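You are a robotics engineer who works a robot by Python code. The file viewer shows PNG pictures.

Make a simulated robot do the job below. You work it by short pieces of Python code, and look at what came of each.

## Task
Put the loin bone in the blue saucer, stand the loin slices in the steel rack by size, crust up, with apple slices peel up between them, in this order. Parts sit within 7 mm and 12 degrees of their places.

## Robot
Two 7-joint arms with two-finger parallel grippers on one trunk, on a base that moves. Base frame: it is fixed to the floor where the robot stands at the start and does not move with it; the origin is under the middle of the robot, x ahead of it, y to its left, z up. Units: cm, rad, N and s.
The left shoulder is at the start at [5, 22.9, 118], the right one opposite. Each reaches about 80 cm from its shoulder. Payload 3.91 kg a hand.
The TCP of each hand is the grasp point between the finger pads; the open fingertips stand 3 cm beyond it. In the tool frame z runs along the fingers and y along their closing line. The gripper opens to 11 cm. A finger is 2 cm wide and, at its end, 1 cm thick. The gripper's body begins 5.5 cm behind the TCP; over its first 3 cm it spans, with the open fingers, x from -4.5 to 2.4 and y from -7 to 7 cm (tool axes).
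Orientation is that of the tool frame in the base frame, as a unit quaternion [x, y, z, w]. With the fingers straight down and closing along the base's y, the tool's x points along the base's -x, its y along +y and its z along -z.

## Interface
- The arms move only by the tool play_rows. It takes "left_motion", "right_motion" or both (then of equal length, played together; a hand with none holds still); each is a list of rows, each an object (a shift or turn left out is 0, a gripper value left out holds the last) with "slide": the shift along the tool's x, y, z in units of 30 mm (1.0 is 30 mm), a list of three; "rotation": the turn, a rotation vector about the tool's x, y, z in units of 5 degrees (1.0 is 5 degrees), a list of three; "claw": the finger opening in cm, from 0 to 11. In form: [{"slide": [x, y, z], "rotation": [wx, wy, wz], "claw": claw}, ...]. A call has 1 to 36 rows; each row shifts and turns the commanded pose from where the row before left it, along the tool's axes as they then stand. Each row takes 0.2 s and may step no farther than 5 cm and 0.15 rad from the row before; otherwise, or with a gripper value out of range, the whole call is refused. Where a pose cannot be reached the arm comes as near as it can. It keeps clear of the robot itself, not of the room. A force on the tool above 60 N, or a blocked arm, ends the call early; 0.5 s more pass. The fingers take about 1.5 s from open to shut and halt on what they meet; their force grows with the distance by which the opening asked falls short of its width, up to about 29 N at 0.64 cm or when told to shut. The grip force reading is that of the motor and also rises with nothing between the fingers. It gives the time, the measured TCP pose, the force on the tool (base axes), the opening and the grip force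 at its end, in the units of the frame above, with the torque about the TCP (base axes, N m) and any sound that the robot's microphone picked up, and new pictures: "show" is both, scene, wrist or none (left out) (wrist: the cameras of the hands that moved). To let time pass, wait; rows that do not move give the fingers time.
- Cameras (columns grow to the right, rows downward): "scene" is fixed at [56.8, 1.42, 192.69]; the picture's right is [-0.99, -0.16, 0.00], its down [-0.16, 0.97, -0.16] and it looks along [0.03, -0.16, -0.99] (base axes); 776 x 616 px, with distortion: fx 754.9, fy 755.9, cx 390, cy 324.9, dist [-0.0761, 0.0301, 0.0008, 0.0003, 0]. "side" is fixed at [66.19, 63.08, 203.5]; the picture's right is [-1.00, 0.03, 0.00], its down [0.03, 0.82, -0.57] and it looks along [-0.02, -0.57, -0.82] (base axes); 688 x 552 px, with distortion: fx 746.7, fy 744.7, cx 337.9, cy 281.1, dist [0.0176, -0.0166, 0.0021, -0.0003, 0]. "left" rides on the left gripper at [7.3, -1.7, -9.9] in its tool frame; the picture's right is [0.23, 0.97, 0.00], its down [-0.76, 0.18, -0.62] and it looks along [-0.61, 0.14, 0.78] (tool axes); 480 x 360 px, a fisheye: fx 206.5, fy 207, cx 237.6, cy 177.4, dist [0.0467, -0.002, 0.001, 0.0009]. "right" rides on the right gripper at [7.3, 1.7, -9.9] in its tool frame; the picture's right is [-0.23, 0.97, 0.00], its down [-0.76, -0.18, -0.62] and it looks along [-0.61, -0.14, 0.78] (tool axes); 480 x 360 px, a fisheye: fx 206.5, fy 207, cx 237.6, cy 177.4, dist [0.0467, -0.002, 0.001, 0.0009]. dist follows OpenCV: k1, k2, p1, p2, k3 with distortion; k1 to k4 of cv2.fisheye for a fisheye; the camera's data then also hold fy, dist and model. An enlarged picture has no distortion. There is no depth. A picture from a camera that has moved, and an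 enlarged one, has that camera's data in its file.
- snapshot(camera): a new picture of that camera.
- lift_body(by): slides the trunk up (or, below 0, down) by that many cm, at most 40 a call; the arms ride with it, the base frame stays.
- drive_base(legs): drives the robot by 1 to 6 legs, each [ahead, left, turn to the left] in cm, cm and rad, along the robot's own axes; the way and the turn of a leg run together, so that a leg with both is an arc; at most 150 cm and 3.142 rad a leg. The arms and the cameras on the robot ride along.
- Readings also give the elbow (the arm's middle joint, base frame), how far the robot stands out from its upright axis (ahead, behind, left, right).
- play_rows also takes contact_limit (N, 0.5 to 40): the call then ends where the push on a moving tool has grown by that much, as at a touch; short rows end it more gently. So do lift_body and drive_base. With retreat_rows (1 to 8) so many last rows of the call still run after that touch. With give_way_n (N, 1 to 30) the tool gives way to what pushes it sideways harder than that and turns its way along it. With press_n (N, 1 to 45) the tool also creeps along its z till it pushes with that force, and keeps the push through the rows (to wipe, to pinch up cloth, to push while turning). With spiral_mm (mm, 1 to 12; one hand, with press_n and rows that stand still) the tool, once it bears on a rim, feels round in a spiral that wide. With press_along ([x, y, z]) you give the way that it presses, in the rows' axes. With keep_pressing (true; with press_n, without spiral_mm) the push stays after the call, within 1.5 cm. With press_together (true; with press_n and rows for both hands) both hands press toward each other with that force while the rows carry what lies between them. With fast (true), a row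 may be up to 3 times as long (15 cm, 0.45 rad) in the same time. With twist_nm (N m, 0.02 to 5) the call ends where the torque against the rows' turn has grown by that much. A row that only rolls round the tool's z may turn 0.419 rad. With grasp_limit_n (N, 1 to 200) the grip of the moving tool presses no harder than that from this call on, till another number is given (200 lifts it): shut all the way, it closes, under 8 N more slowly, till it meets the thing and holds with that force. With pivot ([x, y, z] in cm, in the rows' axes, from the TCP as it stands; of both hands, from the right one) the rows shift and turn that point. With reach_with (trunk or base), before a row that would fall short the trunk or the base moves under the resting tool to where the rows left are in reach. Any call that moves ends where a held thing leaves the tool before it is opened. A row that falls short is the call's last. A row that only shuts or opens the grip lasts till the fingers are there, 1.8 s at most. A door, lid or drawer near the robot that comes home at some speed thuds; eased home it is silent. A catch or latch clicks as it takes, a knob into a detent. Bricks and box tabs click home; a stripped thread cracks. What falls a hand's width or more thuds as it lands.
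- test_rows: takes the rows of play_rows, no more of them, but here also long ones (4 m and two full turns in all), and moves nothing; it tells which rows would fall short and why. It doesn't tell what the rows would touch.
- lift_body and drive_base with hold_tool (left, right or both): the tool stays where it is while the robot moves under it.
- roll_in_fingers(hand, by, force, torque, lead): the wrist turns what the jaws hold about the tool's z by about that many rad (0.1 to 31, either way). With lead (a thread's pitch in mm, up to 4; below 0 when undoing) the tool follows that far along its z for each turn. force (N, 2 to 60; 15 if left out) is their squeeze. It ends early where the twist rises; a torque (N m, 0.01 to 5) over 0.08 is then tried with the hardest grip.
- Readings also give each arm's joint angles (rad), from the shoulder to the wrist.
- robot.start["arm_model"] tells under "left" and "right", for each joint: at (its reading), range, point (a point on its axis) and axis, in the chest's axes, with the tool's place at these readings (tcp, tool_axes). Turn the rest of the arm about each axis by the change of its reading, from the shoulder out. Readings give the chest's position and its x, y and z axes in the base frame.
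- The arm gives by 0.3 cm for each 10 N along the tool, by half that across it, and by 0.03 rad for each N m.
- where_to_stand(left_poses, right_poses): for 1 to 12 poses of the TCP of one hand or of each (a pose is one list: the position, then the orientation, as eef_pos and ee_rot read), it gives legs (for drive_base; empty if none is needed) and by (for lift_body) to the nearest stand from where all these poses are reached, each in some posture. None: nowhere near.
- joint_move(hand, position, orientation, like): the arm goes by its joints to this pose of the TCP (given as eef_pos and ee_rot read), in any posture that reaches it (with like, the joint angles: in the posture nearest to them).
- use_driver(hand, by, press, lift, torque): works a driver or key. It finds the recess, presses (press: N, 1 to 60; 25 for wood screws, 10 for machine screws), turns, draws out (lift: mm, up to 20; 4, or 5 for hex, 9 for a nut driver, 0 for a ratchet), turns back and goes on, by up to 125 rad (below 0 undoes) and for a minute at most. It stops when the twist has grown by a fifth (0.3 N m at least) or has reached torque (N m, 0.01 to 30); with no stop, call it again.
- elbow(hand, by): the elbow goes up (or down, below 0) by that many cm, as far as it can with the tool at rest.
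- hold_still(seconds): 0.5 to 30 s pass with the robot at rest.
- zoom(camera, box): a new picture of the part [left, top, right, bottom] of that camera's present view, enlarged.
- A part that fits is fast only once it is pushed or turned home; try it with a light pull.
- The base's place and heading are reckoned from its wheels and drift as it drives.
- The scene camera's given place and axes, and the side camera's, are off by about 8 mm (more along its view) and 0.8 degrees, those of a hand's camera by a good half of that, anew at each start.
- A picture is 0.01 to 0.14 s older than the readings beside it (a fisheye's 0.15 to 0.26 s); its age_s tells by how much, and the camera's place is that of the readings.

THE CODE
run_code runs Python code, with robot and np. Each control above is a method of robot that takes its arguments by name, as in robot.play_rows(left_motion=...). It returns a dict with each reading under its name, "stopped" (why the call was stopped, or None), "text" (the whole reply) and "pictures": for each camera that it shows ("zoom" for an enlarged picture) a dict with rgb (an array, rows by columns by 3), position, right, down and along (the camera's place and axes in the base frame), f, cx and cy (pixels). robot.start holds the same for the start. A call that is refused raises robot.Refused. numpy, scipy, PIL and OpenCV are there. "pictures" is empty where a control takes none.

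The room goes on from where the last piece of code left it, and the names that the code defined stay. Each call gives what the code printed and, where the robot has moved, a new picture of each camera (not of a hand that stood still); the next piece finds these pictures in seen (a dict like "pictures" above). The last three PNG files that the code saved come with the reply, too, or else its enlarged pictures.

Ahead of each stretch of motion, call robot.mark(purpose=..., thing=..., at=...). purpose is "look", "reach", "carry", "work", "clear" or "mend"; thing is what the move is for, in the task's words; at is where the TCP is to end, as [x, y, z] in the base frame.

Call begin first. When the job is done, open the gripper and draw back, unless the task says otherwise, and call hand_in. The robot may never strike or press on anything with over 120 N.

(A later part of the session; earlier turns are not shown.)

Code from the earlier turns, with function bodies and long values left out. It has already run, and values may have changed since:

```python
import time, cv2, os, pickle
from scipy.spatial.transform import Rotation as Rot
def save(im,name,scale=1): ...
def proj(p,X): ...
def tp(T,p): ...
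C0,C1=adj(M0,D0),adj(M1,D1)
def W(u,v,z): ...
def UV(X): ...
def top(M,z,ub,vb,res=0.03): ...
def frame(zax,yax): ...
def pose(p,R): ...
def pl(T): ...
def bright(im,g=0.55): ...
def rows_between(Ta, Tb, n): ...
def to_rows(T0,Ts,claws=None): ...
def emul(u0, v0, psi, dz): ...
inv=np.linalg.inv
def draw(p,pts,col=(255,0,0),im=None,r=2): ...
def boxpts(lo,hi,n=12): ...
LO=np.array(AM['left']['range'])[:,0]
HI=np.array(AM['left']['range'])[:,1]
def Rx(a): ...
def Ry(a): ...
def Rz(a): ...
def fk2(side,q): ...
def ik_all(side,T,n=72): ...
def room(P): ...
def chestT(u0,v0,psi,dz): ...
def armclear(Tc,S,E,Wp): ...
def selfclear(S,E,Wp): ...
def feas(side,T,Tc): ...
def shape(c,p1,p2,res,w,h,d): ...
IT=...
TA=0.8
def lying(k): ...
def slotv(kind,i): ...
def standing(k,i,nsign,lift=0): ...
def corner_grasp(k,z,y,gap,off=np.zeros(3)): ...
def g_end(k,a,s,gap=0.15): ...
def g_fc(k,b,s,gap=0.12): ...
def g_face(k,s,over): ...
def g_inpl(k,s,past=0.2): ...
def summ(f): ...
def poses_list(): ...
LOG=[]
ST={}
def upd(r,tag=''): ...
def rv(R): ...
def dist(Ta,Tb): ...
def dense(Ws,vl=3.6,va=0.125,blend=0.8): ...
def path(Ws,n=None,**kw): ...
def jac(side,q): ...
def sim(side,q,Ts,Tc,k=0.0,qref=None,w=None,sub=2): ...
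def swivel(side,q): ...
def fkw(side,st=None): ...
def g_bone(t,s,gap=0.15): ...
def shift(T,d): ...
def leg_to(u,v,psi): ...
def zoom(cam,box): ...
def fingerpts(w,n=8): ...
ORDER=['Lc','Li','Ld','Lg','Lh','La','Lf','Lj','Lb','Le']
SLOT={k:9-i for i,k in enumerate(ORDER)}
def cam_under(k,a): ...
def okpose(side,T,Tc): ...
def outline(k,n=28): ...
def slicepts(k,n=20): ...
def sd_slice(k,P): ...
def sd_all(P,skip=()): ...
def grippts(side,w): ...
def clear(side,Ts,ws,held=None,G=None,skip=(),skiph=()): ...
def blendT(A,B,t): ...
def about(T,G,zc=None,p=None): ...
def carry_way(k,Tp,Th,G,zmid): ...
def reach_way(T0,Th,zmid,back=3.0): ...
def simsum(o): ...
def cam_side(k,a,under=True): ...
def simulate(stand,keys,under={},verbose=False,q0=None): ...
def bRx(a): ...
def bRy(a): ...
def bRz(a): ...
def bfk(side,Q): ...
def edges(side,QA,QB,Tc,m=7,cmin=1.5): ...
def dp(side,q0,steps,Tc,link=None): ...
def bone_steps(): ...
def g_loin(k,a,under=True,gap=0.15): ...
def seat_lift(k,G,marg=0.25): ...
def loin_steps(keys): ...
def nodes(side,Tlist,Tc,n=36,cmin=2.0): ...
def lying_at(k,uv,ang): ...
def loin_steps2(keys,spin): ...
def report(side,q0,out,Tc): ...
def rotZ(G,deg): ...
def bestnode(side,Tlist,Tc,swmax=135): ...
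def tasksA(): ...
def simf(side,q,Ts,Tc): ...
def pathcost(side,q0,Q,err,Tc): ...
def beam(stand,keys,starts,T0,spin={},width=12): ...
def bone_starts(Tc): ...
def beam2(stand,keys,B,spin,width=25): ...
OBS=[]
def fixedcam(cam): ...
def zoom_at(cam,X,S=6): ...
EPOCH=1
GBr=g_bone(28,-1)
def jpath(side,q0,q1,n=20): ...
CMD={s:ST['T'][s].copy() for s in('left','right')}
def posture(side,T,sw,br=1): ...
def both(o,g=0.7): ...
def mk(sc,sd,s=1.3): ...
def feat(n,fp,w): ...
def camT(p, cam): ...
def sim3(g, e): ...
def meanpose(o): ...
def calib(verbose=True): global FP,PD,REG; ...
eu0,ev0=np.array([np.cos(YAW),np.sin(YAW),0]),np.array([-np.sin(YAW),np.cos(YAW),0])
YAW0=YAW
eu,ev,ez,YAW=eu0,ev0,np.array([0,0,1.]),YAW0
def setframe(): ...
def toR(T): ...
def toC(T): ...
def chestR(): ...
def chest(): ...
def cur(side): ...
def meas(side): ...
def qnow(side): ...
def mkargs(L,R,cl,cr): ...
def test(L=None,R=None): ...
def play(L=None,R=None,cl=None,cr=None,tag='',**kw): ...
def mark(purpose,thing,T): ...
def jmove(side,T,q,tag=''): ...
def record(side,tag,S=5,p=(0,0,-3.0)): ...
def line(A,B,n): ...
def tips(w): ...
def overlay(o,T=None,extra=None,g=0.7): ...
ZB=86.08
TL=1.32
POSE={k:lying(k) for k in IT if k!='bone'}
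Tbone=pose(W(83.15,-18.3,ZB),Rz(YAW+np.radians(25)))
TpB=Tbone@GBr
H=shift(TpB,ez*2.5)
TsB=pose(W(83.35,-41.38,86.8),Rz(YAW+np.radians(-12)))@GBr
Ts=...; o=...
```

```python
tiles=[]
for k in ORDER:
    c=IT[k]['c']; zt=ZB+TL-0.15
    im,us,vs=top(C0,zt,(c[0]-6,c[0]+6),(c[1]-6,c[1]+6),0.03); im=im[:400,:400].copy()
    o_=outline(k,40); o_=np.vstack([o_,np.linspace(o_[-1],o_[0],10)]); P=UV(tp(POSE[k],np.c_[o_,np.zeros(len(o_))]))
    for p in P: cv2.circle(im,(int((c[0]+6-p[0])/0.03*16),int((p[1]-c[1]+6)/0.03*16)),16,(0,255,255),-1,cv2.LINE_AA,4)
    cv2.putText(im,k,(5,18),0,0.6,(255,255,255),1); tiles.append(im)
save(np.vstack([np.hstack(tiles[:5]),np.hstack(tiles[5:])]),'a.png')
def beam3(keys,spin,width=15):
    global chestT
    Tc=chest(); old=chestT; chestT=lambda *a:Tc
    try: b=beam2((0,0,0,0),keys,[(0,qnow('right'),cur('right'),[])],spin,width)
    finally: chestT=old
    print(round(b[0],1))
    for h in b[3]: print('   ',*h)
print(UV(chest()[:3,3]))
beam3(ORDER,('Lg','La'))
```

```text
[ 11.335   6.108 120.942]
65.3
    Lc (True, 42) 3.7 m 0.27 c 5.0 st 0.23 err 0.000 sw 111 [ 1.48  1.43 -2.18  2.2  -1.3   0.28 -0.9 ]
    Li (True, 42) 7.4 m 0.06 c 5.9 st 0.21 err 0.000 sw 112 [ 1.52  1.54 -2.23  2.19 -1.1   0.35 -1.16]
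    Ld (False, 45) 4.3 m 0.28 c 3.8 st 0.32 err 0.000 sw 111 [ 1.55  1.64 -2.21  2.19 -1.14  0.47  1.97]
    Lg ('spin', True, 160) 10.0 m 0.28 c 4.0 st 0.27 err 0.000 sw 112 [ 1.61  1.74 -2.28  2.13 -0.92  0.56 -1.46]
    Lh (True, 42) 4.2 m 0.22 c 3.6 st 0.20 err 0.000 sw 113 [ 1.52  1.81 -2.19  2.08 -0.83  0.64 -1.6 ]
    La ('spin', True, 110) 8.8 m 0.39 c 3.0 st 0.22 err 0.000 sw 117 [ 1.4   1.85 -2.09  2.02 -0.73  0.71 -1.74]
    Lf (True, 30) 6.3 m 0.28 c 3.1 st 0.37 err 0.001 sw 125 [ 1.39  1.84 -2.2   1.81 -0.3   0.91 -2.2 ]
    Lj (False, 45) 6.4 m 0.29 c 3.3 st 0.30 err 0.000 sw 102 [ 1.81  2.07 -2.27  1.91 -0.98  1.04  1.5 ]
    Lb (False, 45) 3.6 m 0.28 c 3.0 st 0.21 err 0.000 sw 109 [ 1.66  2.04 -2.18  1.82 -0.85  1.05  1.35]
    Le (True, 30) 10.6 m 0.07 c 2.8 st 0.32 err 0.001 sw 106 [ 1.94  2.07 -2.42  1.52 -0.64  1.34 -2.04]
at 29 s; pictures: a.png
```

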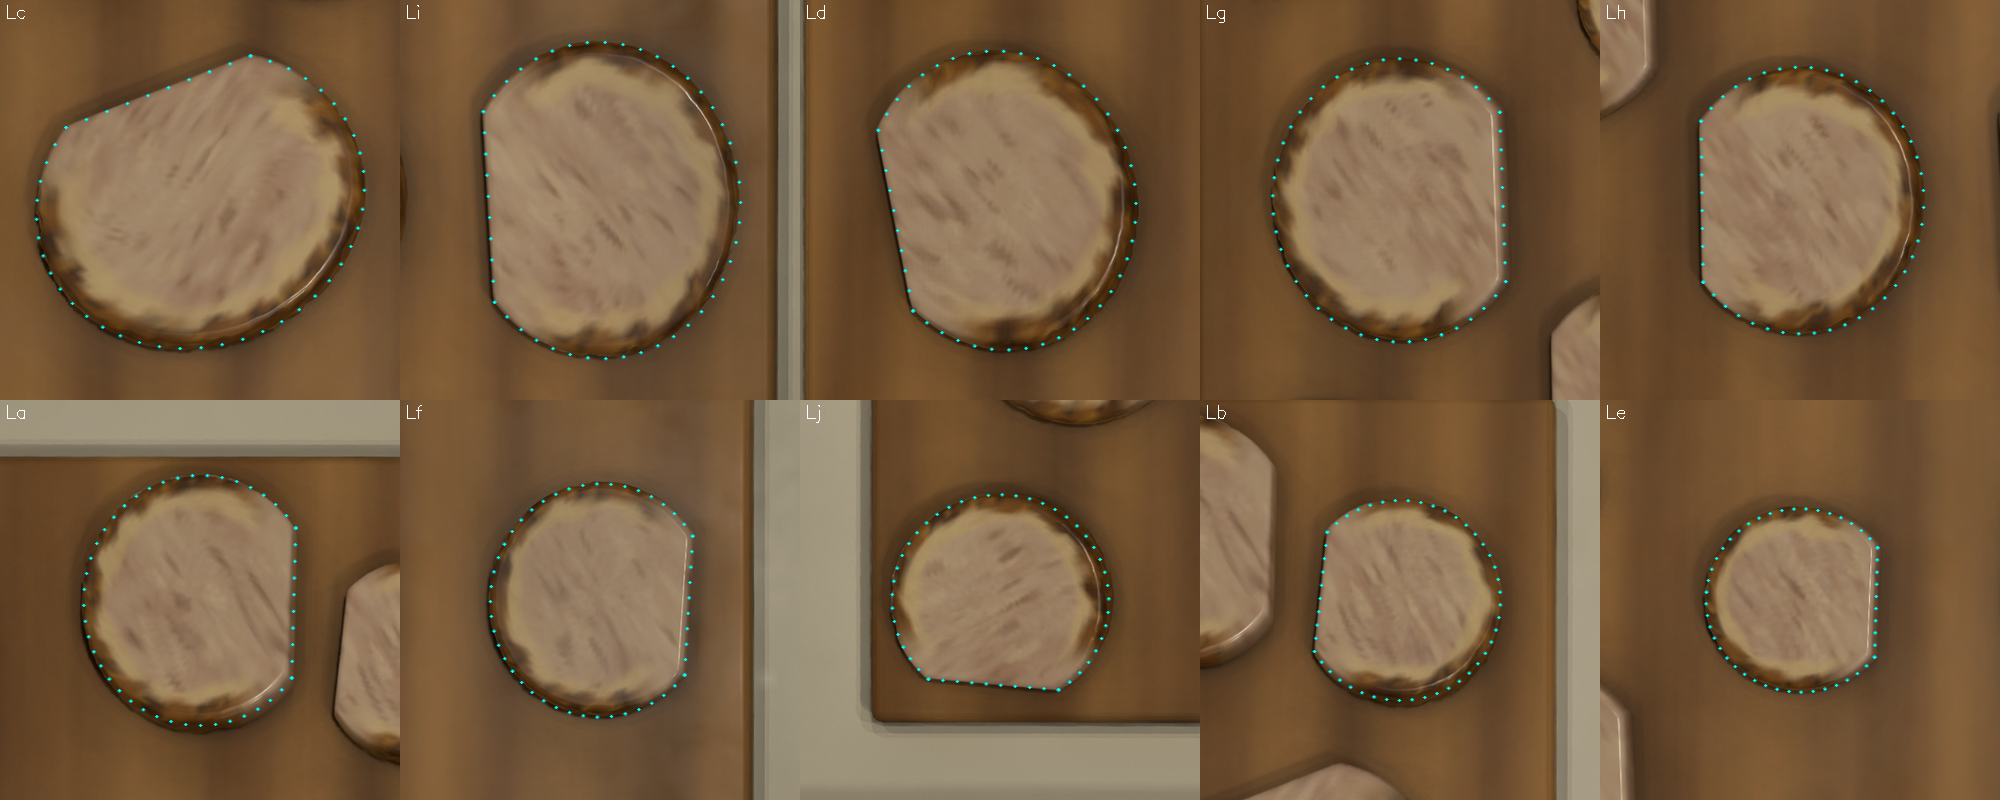

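```python
im,us,vs=top(C0,87.3,(43,59),(-29,4),0.01)
g=cv2.cvtColor(im,cv2.COLOR_RGB2GRAY).astype(float)
vd=np.array([-27.82+3.196*(i//2)+1.905*(i%2) for i in range(20)])
out=[]
for u in (48.5,52.5):
    j=np.argmin(abs(us-u)); p=g[:,j-60:j+60].mean(1); row=[]
    for v in vd:
        i=np.argmin(abs(vs-v)); s=p[i-22:i+23]; k=np.argmax(s[12:-12])+12; th=(s[k]+max(s[:k].min(),s[k:].min()))/2
        a=k; b=k
        while a>0 and s[a]>th: a-=1
        while b<len(s)-1 and s[b]>th: b+=1
        row.append((vs[i-22]+(a+b)/2*0.01-v,(b-a)*0.01))
    out.append(row); print(u,np.round([r[0] for r in row],2)); print('   bright width',np.round([r[1] for r in row],2))
sub=im[np.argmin(abs(vs+12.5)):np.argmin(abs(vs+5)),200:1350]
save(np.ascontiguousarray(sub),'a.png',1.4)
im2,_,_=top(C1,87.3,(43,59),(-3,4),0.01); save(im2[:,150:1500],'b.png',1.2)
print(us[200],vs[np.argmin(abs(vs+12.5))])
```

```text
48.5 [-0.03 -0.04 -0.03 -0.04 -0.03 -0.03 -0.02 -0.03 -0.02 -0.02 -0.01 -0.02 -0.02 -0.03 -0.02 -0.02 -0.01 -0.01 -0.   -0.01]
   bright width [0.16 0.15 0.15 0.15 0.15 0.15 0.15 0.15 0.15 0.15 0.15 0.14 0.15 0.15 0.15 0.16 0.16 0.16 0.16 0.16]
52.5 [-0.02 -0.03 -0.03 -0.03 -0.02 -0.02 -0.02 -0.02 -0.02 -0.02 -0.01 -0.02 -0.01 -0.02 -0.01 -0.01 -0.   -0.01  0.   -0.01]
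   bright width [0.17 0.16 0.16 0.16 0.16 0.15 0.14 0.14 0.15 0.15 0.15 0.15 0.15 0.15 0.15 0.15 0.15 0.16 0.15 0.16]
57.0000000000004 -12.49999999999742
at 29 s; pictures: a.png, b.png
```

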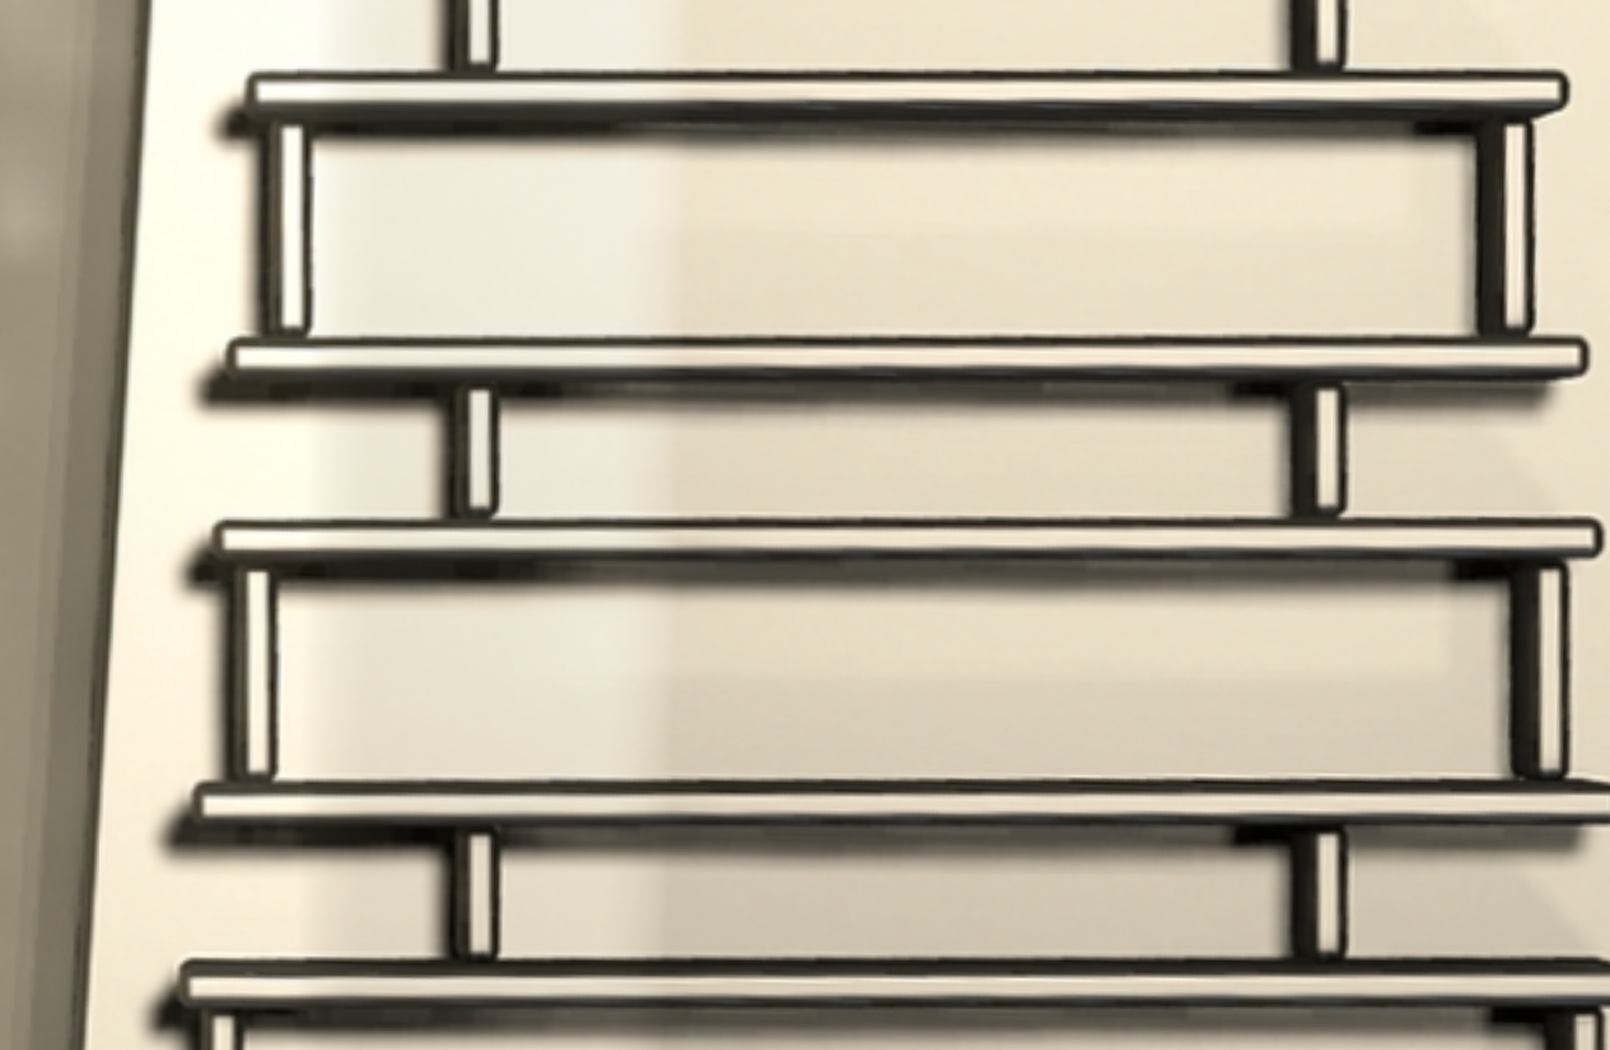

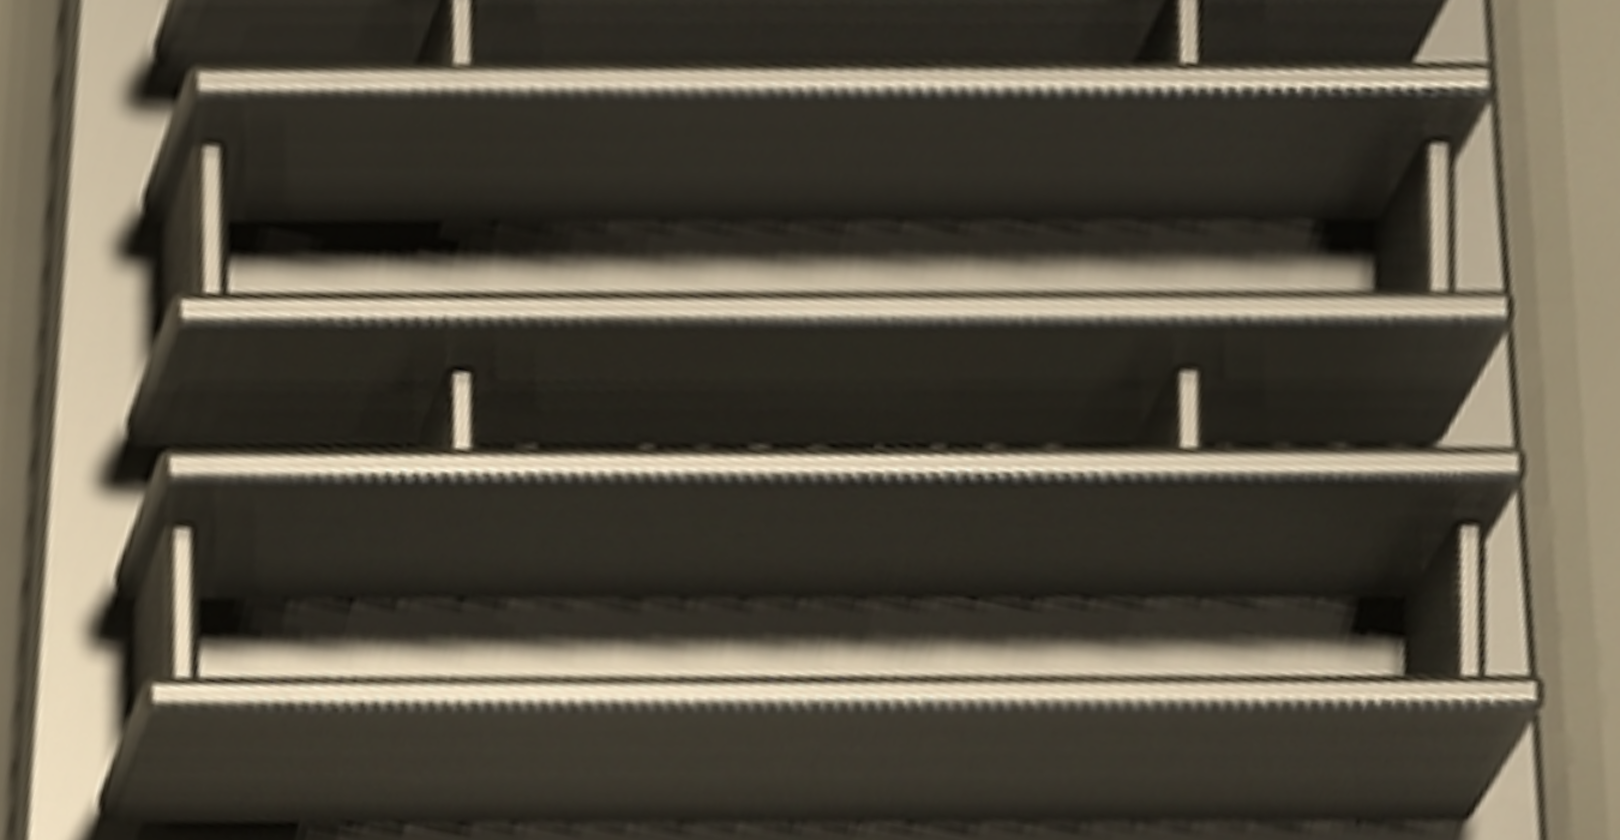

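```python
RU=50.51; ZF=85.02; ZD=87.35
def slotv(kind,i): return (-26.90 if kind=='L' else -25.30)+3.199*i
def check(side,Ts,w,held=None,G=None,**kw):
    o=sim(side,qnow(side),Ts,chest()); Q=np.array([a[0] for a in o]); m=np.minimum(Q-LO,HI-Q); j=np.unravel_index(m.argmin(),m.shape)[1]
    P=[cur(side)]+Ts; st_=np.array([dist(a,b) for a,b in zip(P[:-1],P[1:])]).max(0)
    print('  n',len(Ts),'step',st_.round(2),'err %.1f lim j%d %.2f room %.1f dq %.2f sw %.0f'%(max(a[1][0]+10*a[1][1] for a in o),j+1,m.min(),min(a[3] for a in o),np.abs(np.diff(Q,axis=0)).max() if len(Q)>1 else 0,swivel(side,Q[-1])),Q[-1].round(2))
    print('  ',clear(side,Ts,w,held,G,**kw)); t=test(**{side[0].upper():Ts}); print('  ',t); return t=='every row is in reach'
GR={}
k='Lc'; GR[k]=G=g_loin(k,42,True,0.18); Tp=POSE[k]@G; T0=cur('right')
Ts=path([T0,(shift(T0,ez*4),0.6),shift(blendT(T0,Tp,0.3),ez*5.5),shift(Tp,ez*5),(shift(Tp,ez*2),0.5)])
ws=[3.2]*3+[11]*(len(Ts)-3)
if check('right',Ts,ws):
    mark('reach','largest loin slice',Tp)
    r=play(R=Ts,cr=[None]*3+[11],tag='Lc hover')
    o=record('right','Lc hover'); save(overlay(o),'a.png',1.3)
```

```text
n 25 step [1.68 0.13] err 0.0 lim j6 0.46 room 8.4 dq 0.07 sw 109 [ 1.53  1.39 -2.04  1.81 -2.35  1.5  -0.89]
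   [((-0.93, 0), 'saucer'), ((0.87, 0), 'board'), ((1.0, 24), 'Lc'), ((2.25, 0), 'room')]
   every row is in reach
  Lc hover right at [ 66.69 -31.18  91.21] err [-0.01 -0.06  0.06] [ 0.22  0.09 -0.49] F [-0.3 -0.6 -0.8] w 11.01 gf 0.0 q [ 1.48  1.39 -2.    1.8  -2.34  1.5  -0.9 ] sw 109
    t 34.7 stopped None chest z 121.4 []
at 35 s; pictures: scene, right, side, a.png
```

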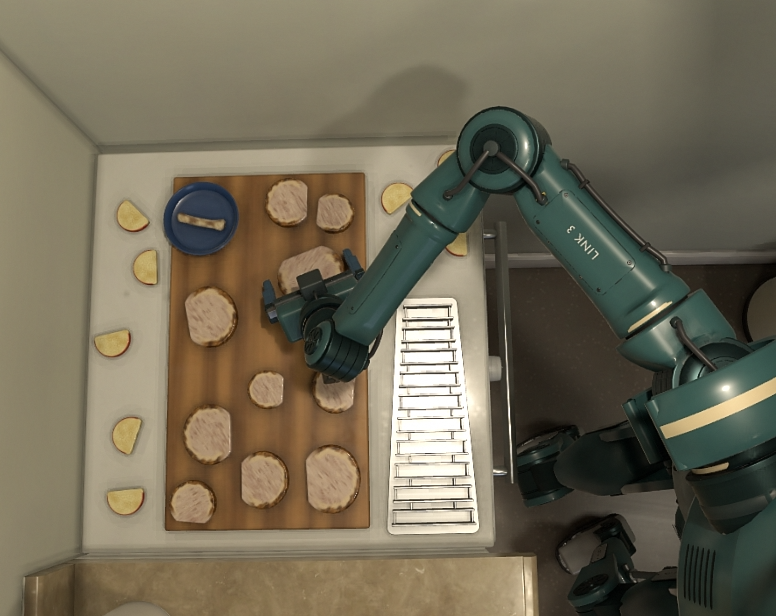

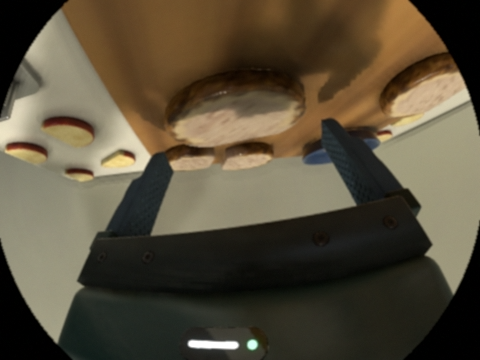

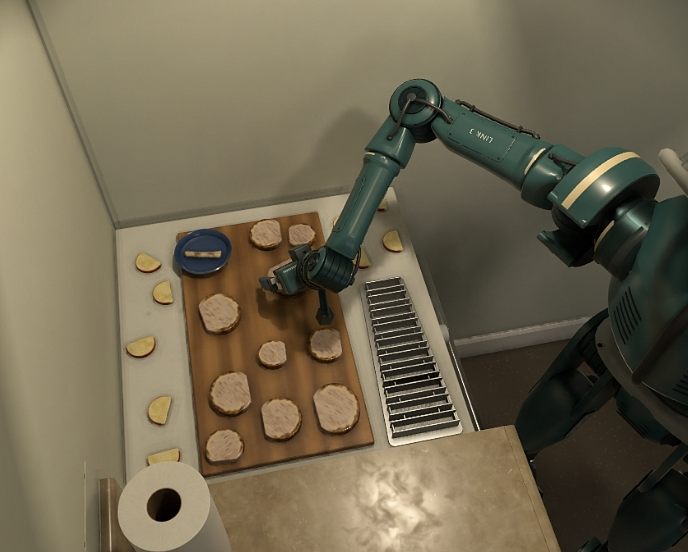

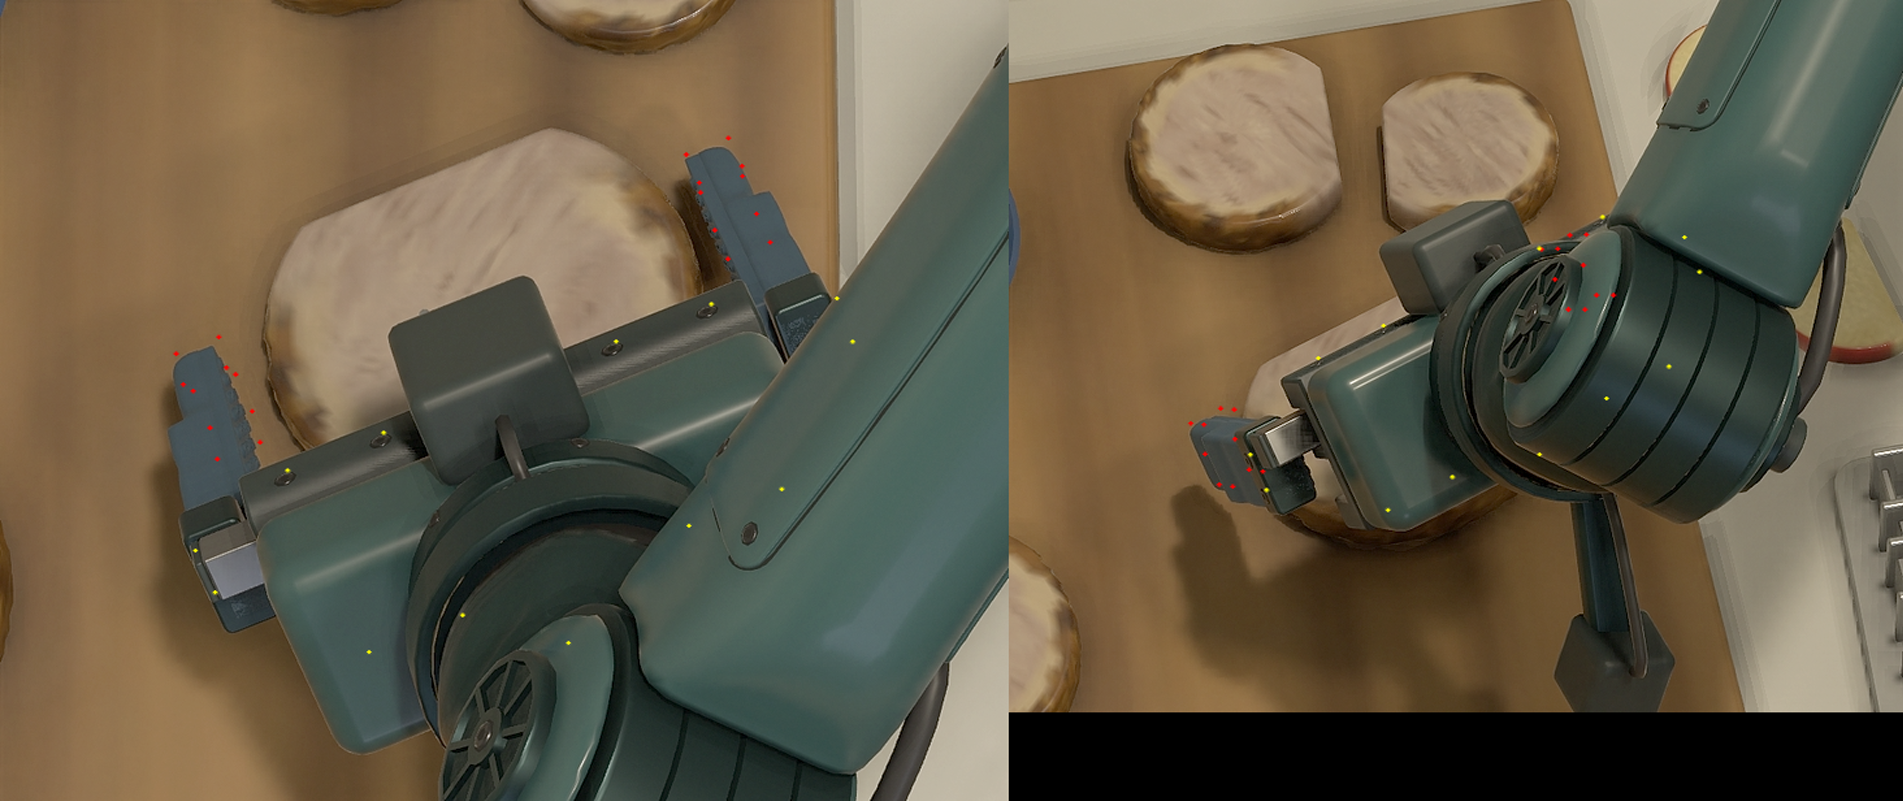

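```python
NAMES=('a+','a-','b+','b-','A+','A-','B+','B-','led','c++','c+-','c-+','c--')
def addmarks(o,sc=(),sd=(),s=1.3,names=NAMES):
    T=toC(meanpose(o)); o['marks']={'scene':{},'sidec':{}}
    for c,cam,pts,off in(('scene','scene',sc,0),('sidec','side',sd,776)):
        P=proj(camT(o[c],cam),tp(T,np.array([feat(n,FP,o['w']) for n in names])))
        for p in pts:
            uv=np.array([(p[0]+0.5)/s-0.5-off,(p[1]+0.5)/s-0.5]); i=np.linalg.norm(P-uv,axis=1).argmin(); o['marks'][c][names[i]]=tuple(uv)
    print({c:list(v) for c,v in o['marks'].items()})
addmarks(o,[(285,478),(381,441),(612,349),(707,311)],[(1316,361),(1381,328)])
calib()
```

```text
{'scene': ['B+', 'A+', 'A-', 'B-'], 'sidec': ['B+', 'A+']}
g [ 0.001  0.224  0.    -0.   ] sd [0.002 0.08  0.001 0.001]
e [[0.1053, 0.2446, 0.0007], [0.362, 1.1225, 0.0179]] sd [0.046 0.05  0.002]
fp [ 2.331  2.521  4.597 -6.405  2.474  0.645 -8.778  0.548  1.617 -4.851  0.999]
   s [-0.    0.01  0.02] [ 0.04  0.09 -0.01]
   s [ 0.   -0.01  0.  ] [-0.    0.    0.01]
   lowered [-0.    0.01 -0.04] [-0.01 -0.01 -0.03]
   over bone [-0.   -0.06 -0.02] [-0.02 -0.03  0.03]
   bone hover [-0.   -0.02 -0.  ] [0.04 0.01 0.09]
   Lc hover [0.01 0.06 0.03] [-0.02 -0.    0.  ]
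  big: [('s', 'scene', 'to+', array([-5.6, -1.7]))]
at 35 s; pictures: none, as the robot has not moved
```

```python
def est(side):
    return blendT(meas(side),cur(side),0.33)
def grip_loin(k,Tp,n=3):
    if dist(cur('right'),Tp)[0]>0.3: play(R=line(cur('right'),Tp,n),tag=k+' down',contact_limit=4)
    play(R=[cur('right')],cr=0,tag=k+' grip',grasp_limit_n=12)
    G=inv(POSE[k])@est('right'); c=inv(G)[:3,3]; Gi=inv(G); Gi[1,3]=0; GR[k]=inv(Gi); print('   centre in tool',c.round(2),'planned',inv(inv(POSE[k])@Tp)[:3,3].round(2))
    return abs(ST['right_width']-IT[k]['w'])<0.45
def carry_loin(k,zmid=95,hov=3.0,ws=None,run=True):
    G=GR[k]; Tq=standing(k,SLOT[k],-1,hov)@G; Ts=path(ws or carry_way(k,cur('right'),Tq,G,zmid))
    ok=check('right',Ts,IT[k]['w'],k,G,skip=('board','room'),skiph=('board',))
    if ok and run:
        mark('carry','loin slice',standing(k,SLOT[k],-1,seat_lift(k,G))@G); play(R=Ts,tag=k+' carry'); return True
def ring(k,T,n=36,inset=0.0):
    o_=outline(k,n); o_=np.vstack([o_,np.linspace(o_[-1],o_[0],12)[1:-1]]); th=(TL if k[0]=='L' else TA)/2-inset
    return tp(T,np.vstack([np.c_[o_,np.full(len(o_),s*th)] for s in(-1,1)]))
def look_held(side,k,name='a.png',S=6):
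    o=record(side,k+' over slot',S,p=(0,0,0.5)); T=toC(meanpose(o)); save(overlay(o,extra=ring(k,T@inv(GR[k]))),name,1.3); return o
if grip_loin('Lc',Tp) and carry_loin('Lc'): o=look_held('right','Lc')
```

```text
Lc down right at [ 66.7  -31.15  89.3 ] err [ 0.   -0.02  0.14] [ 0.19  0.03 -0.47] F [0.4 0.3 1.1] w 11.01 gf 0.0 q [ 1.44  1.36 -2.01  1.77 -2.36  1.46 -0.86] sw 111
    t 35.9 stopped None chest z 121.4 []
  Lc grip right at [ 66.6  -31.14  89.33] err [-0.11 -0.01  0.17] [ 0.09  0.14 -0.5 ] F [ 0.2 -0.3  1.2] w 8.46 gf 8.3 q [ 1.44  1.36 -2.01  1.77 -2.36  1.46 -0.86] sw 111
    t 38.4 stopped None chest z 121.4 []
   centre in tool [0.49 0.08 2.96] planned [0.43 0.   2.87]
at 38 s; pictures: scene, right, side
```

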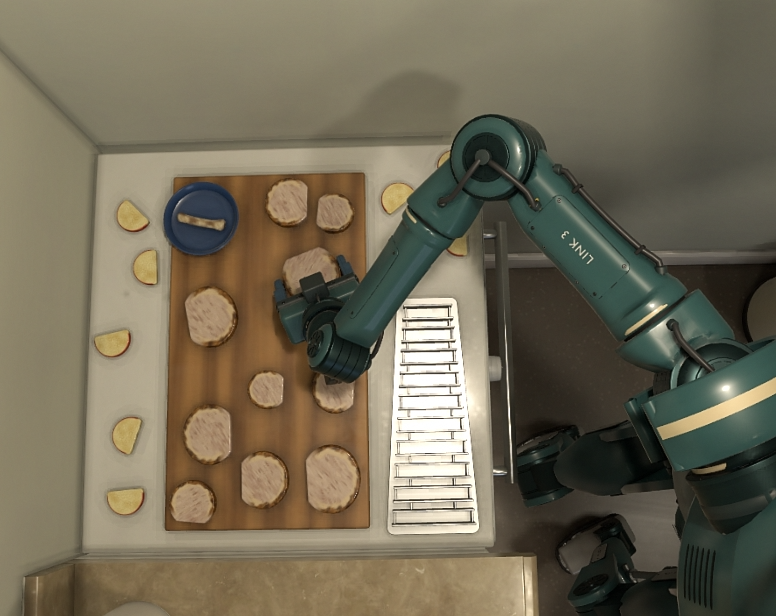

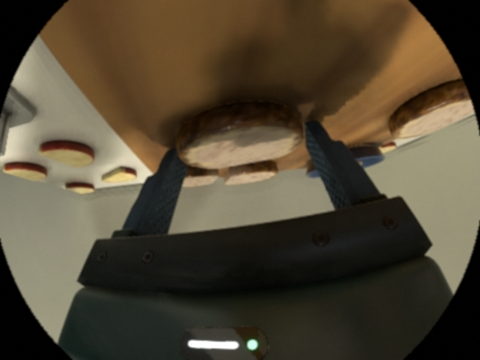

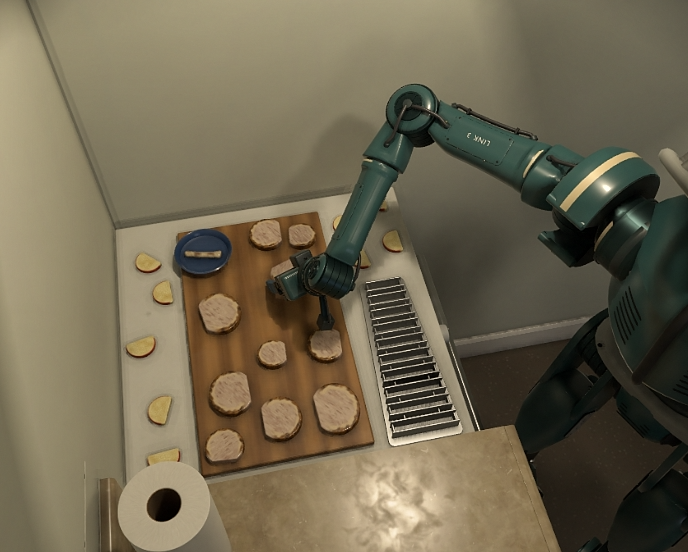

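```python
o=record('right','Lc gripped',6,p=(0,0,2)); save(overlay(o,extra=ring('Lc',POSE['Lc'])),'a.png',1.3)
z=robot.zoom(camera='right',box=[150,70,350,220])['pictures']['zoom']; save(bright(z['rgb']),'b.png',2)
print(LOG[-1][1]['right_width'],LOG[-1][1]['right_finger_force'])
```

```text
8.46 8.3
at 38 s; pictures: a.png, b.png
```

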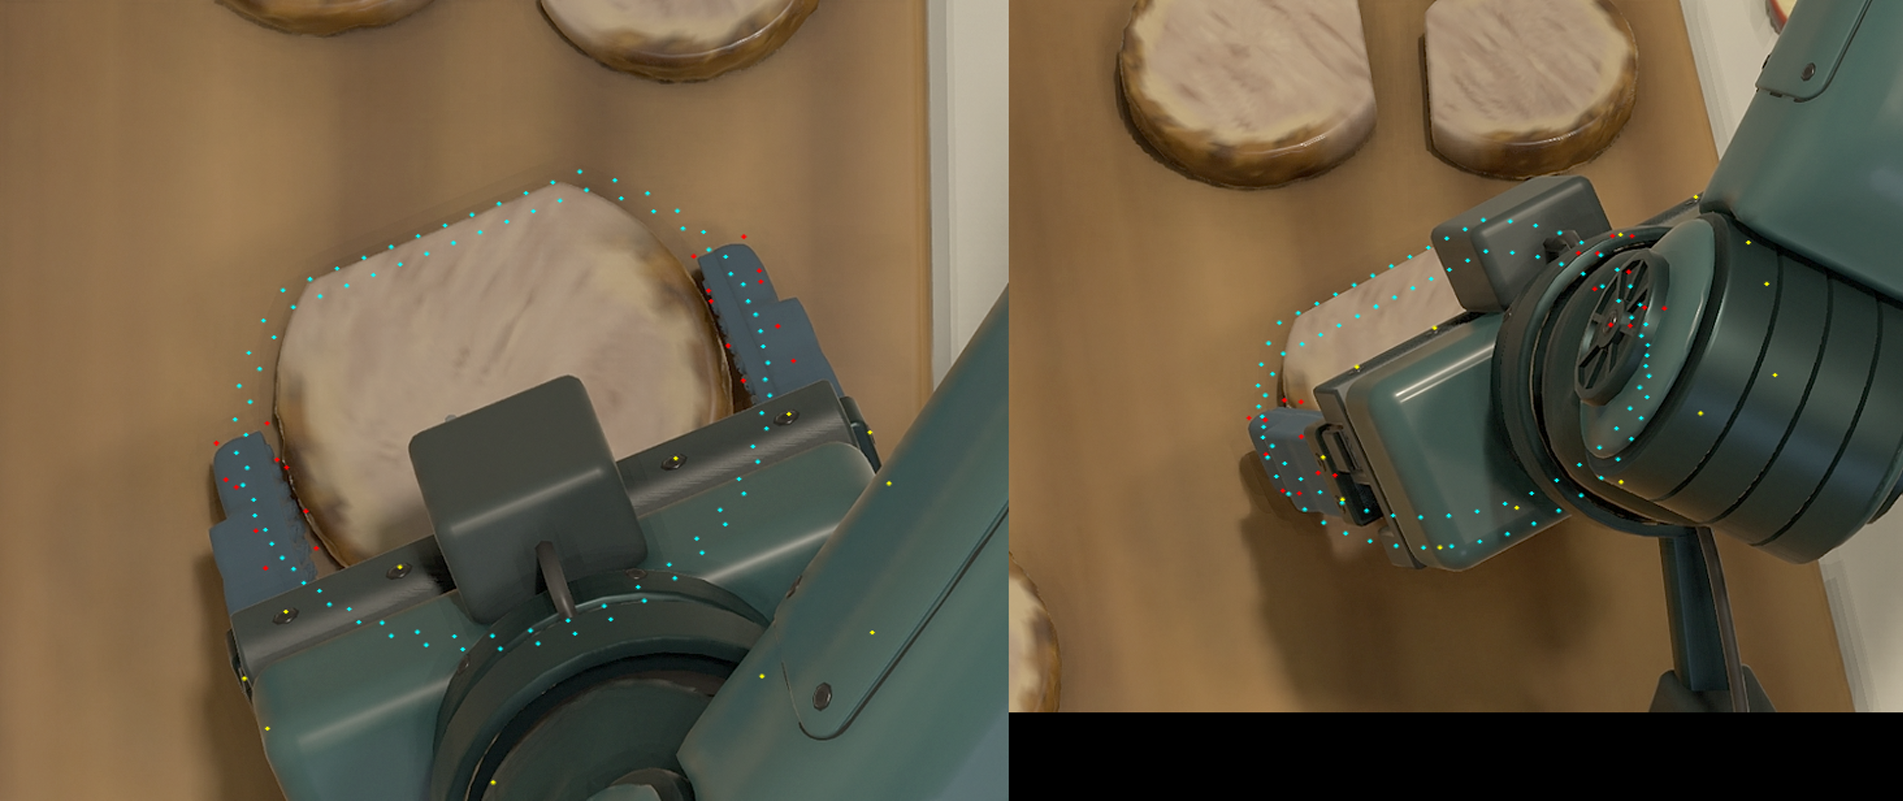

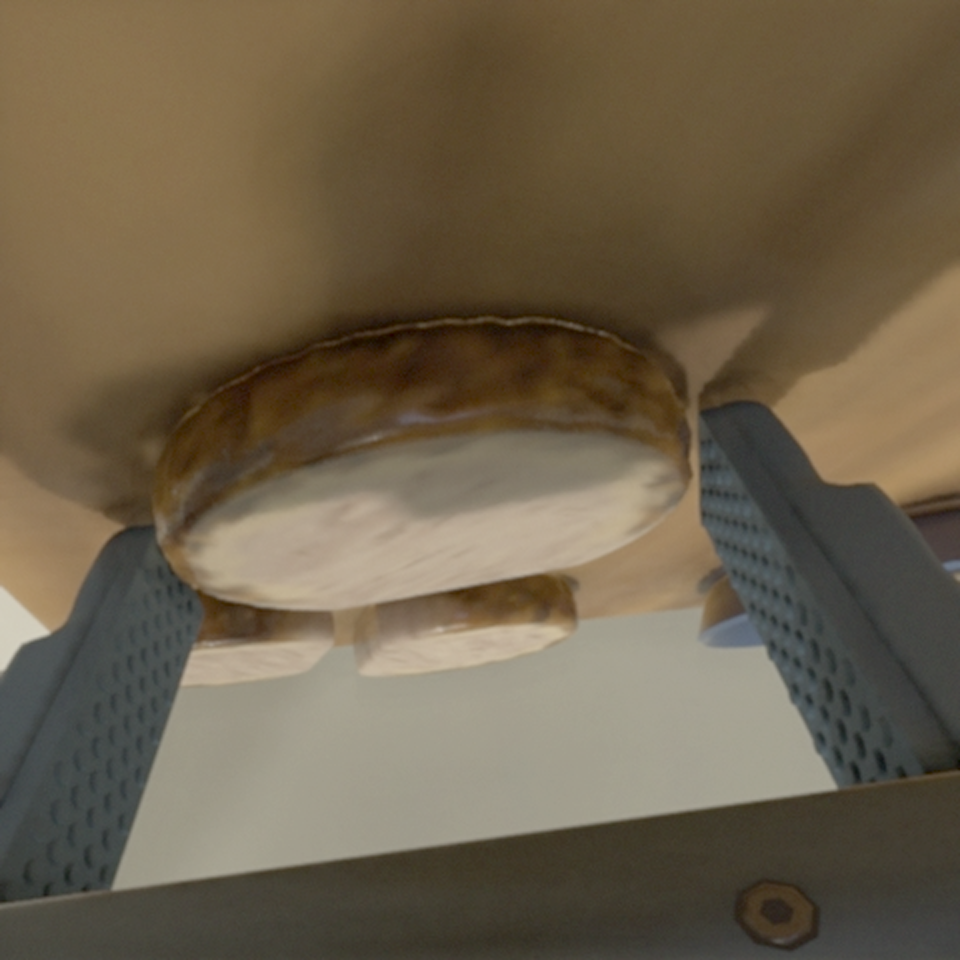

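```python
mark('reach','largest loin slice',cur('right'))
r=play(R=[cur('right')]*2,cr=[9.25,None],tag='ease',grasp_limit_n=5)
o=record('right','Lc eased',6,p=(0,0,2)); save(overlay(o,extra=ring('Lc',POSE['Lc'])),'a.png',1.3)
z=robot.zoom(camera='right',box=[150,70,350,220])['pictures']['zoom']; save(bright(z['rgb']),'b.png',2)
```

```text
ease right at [ 66.58 -31.1   89.33] err [-0.12  0.02  0.17] [ 0.11  0.16 -0.45] F [-0.3  1.4  0.1] w 9.25 gf 1.4 q [ 1.44  1.36 -2.01  1.77 -2.36  1.46 -0.86] sw 111
    t 39.2 stopped None chest z 121.4 []
at 39 s; pictures: scene, right, side, a.png, b.png
```

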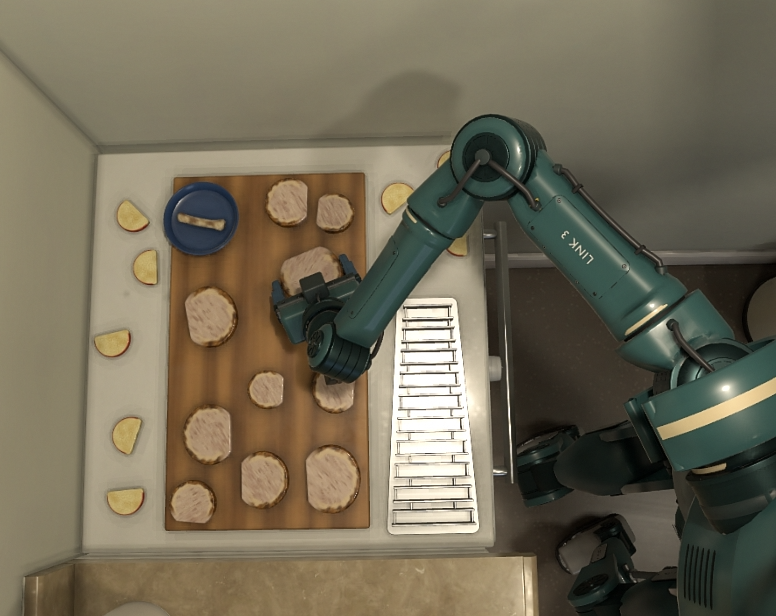

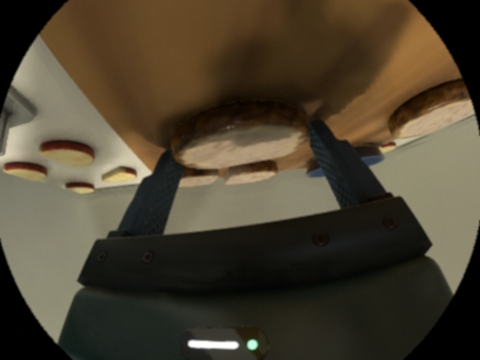

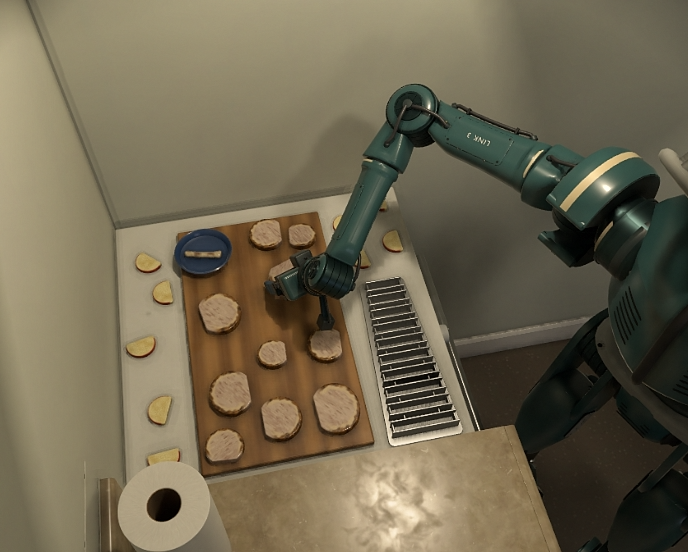

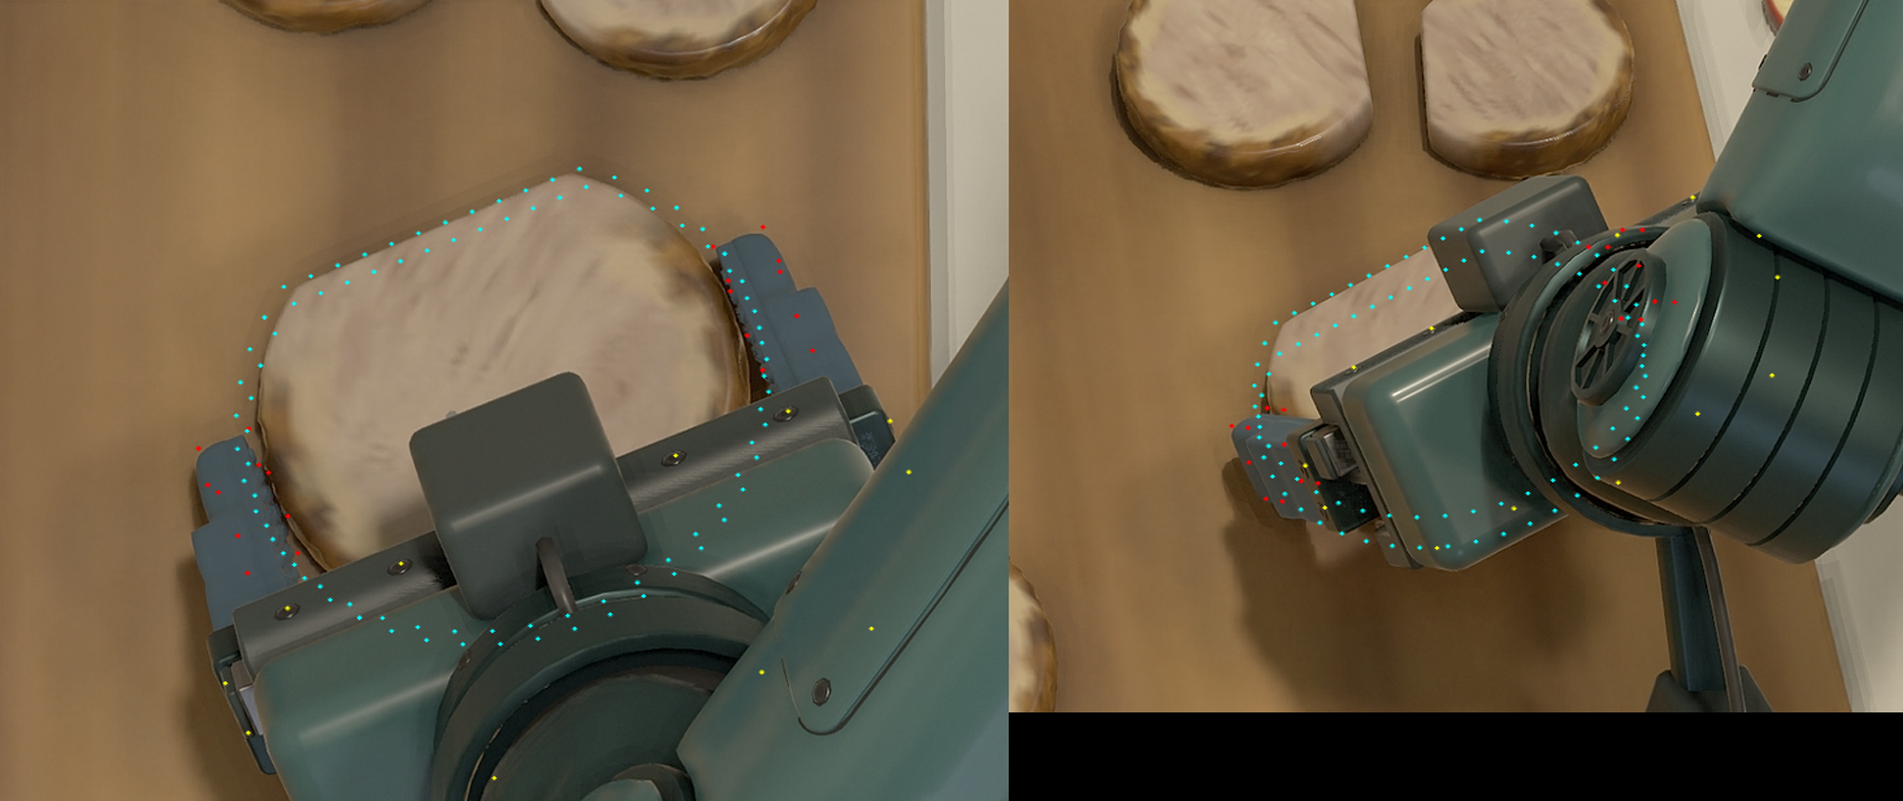

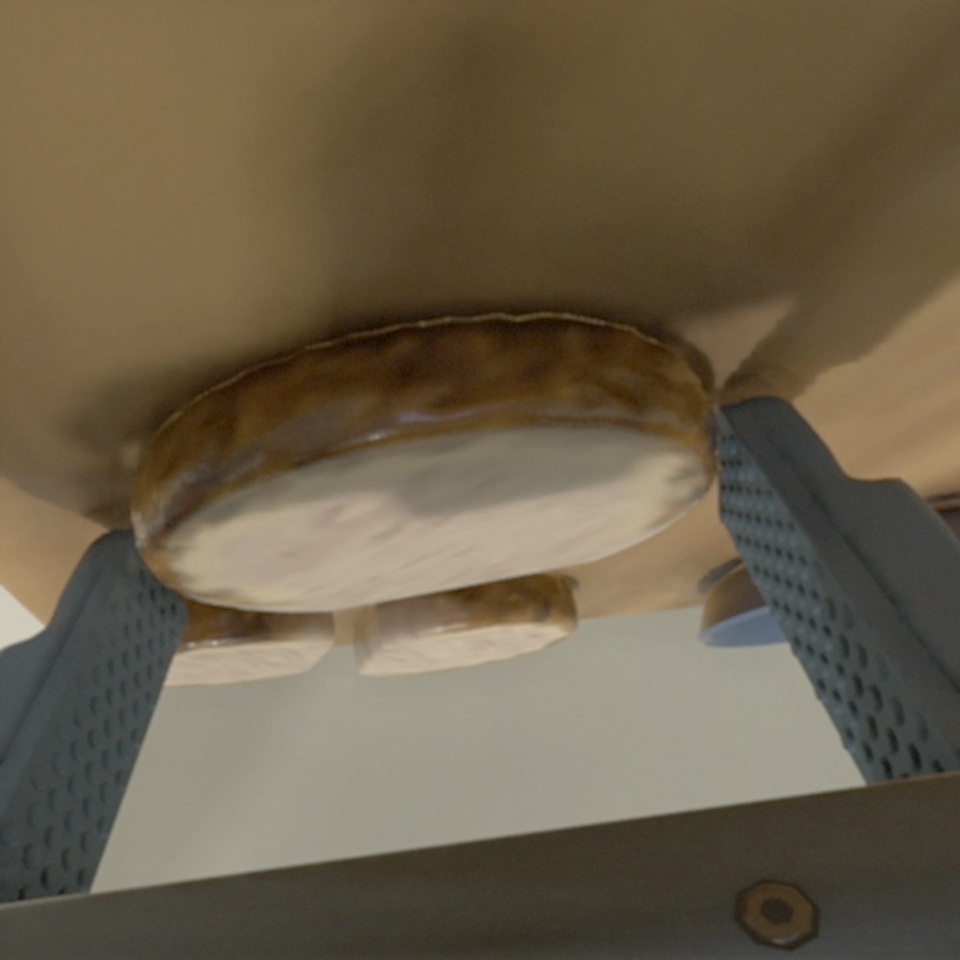

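```python
r=play(R=[cur('right')],cr=8.85,tag='firm',grasp_limit_n=8)
print(ST['right_finger_force'])
k='Lc'
if ST['right_finger_force']>2.5 and carry_loin('Lc'): o=look_held('right','Lc')
```

```text
firm right at [ 66.57 -31.06  89.28] err [-0.13  0.06  0.12] [ 0.09  0.1  -0.45] F [-0.3 -0.2  0.4] w 8.94 gf 4.2 q [ 1.44  1.36 -2.01  1.77 -2.36  1.46 -0.85] sw 111
    t 40.0 stopped None chest z 121.4 []
4.2
  n 19 step [3.53 0.12] err 0.0 lim j4 0.26 room 4.9 dq 0.18 sw 107 [ 1.5   1.48 -2.11  2.25 -1.32  0.37 -0.83]
   [((0.67, 18), 'held/rack'), ((1.4, 0), 'held/room'), ((2.24, 0), 'held/Lb'), ((2.31, 0), 'Lf')]
   every row is in reach
  Lc carry right at [50.59 -0.54 93.22] err [0.07 0.1  0.09] [-0.12 -0.07 -0.23] F [-0.  -0.8  0.9] w 8.9 gf 2.9 q [ 1.47  1.48 -2.08  2.25 -1.34  0.37 -0.81] sw 107
    t 44.1 stopped None chest z 121.42 []
at 44 s; pictures: scene, right, side, a.png
```

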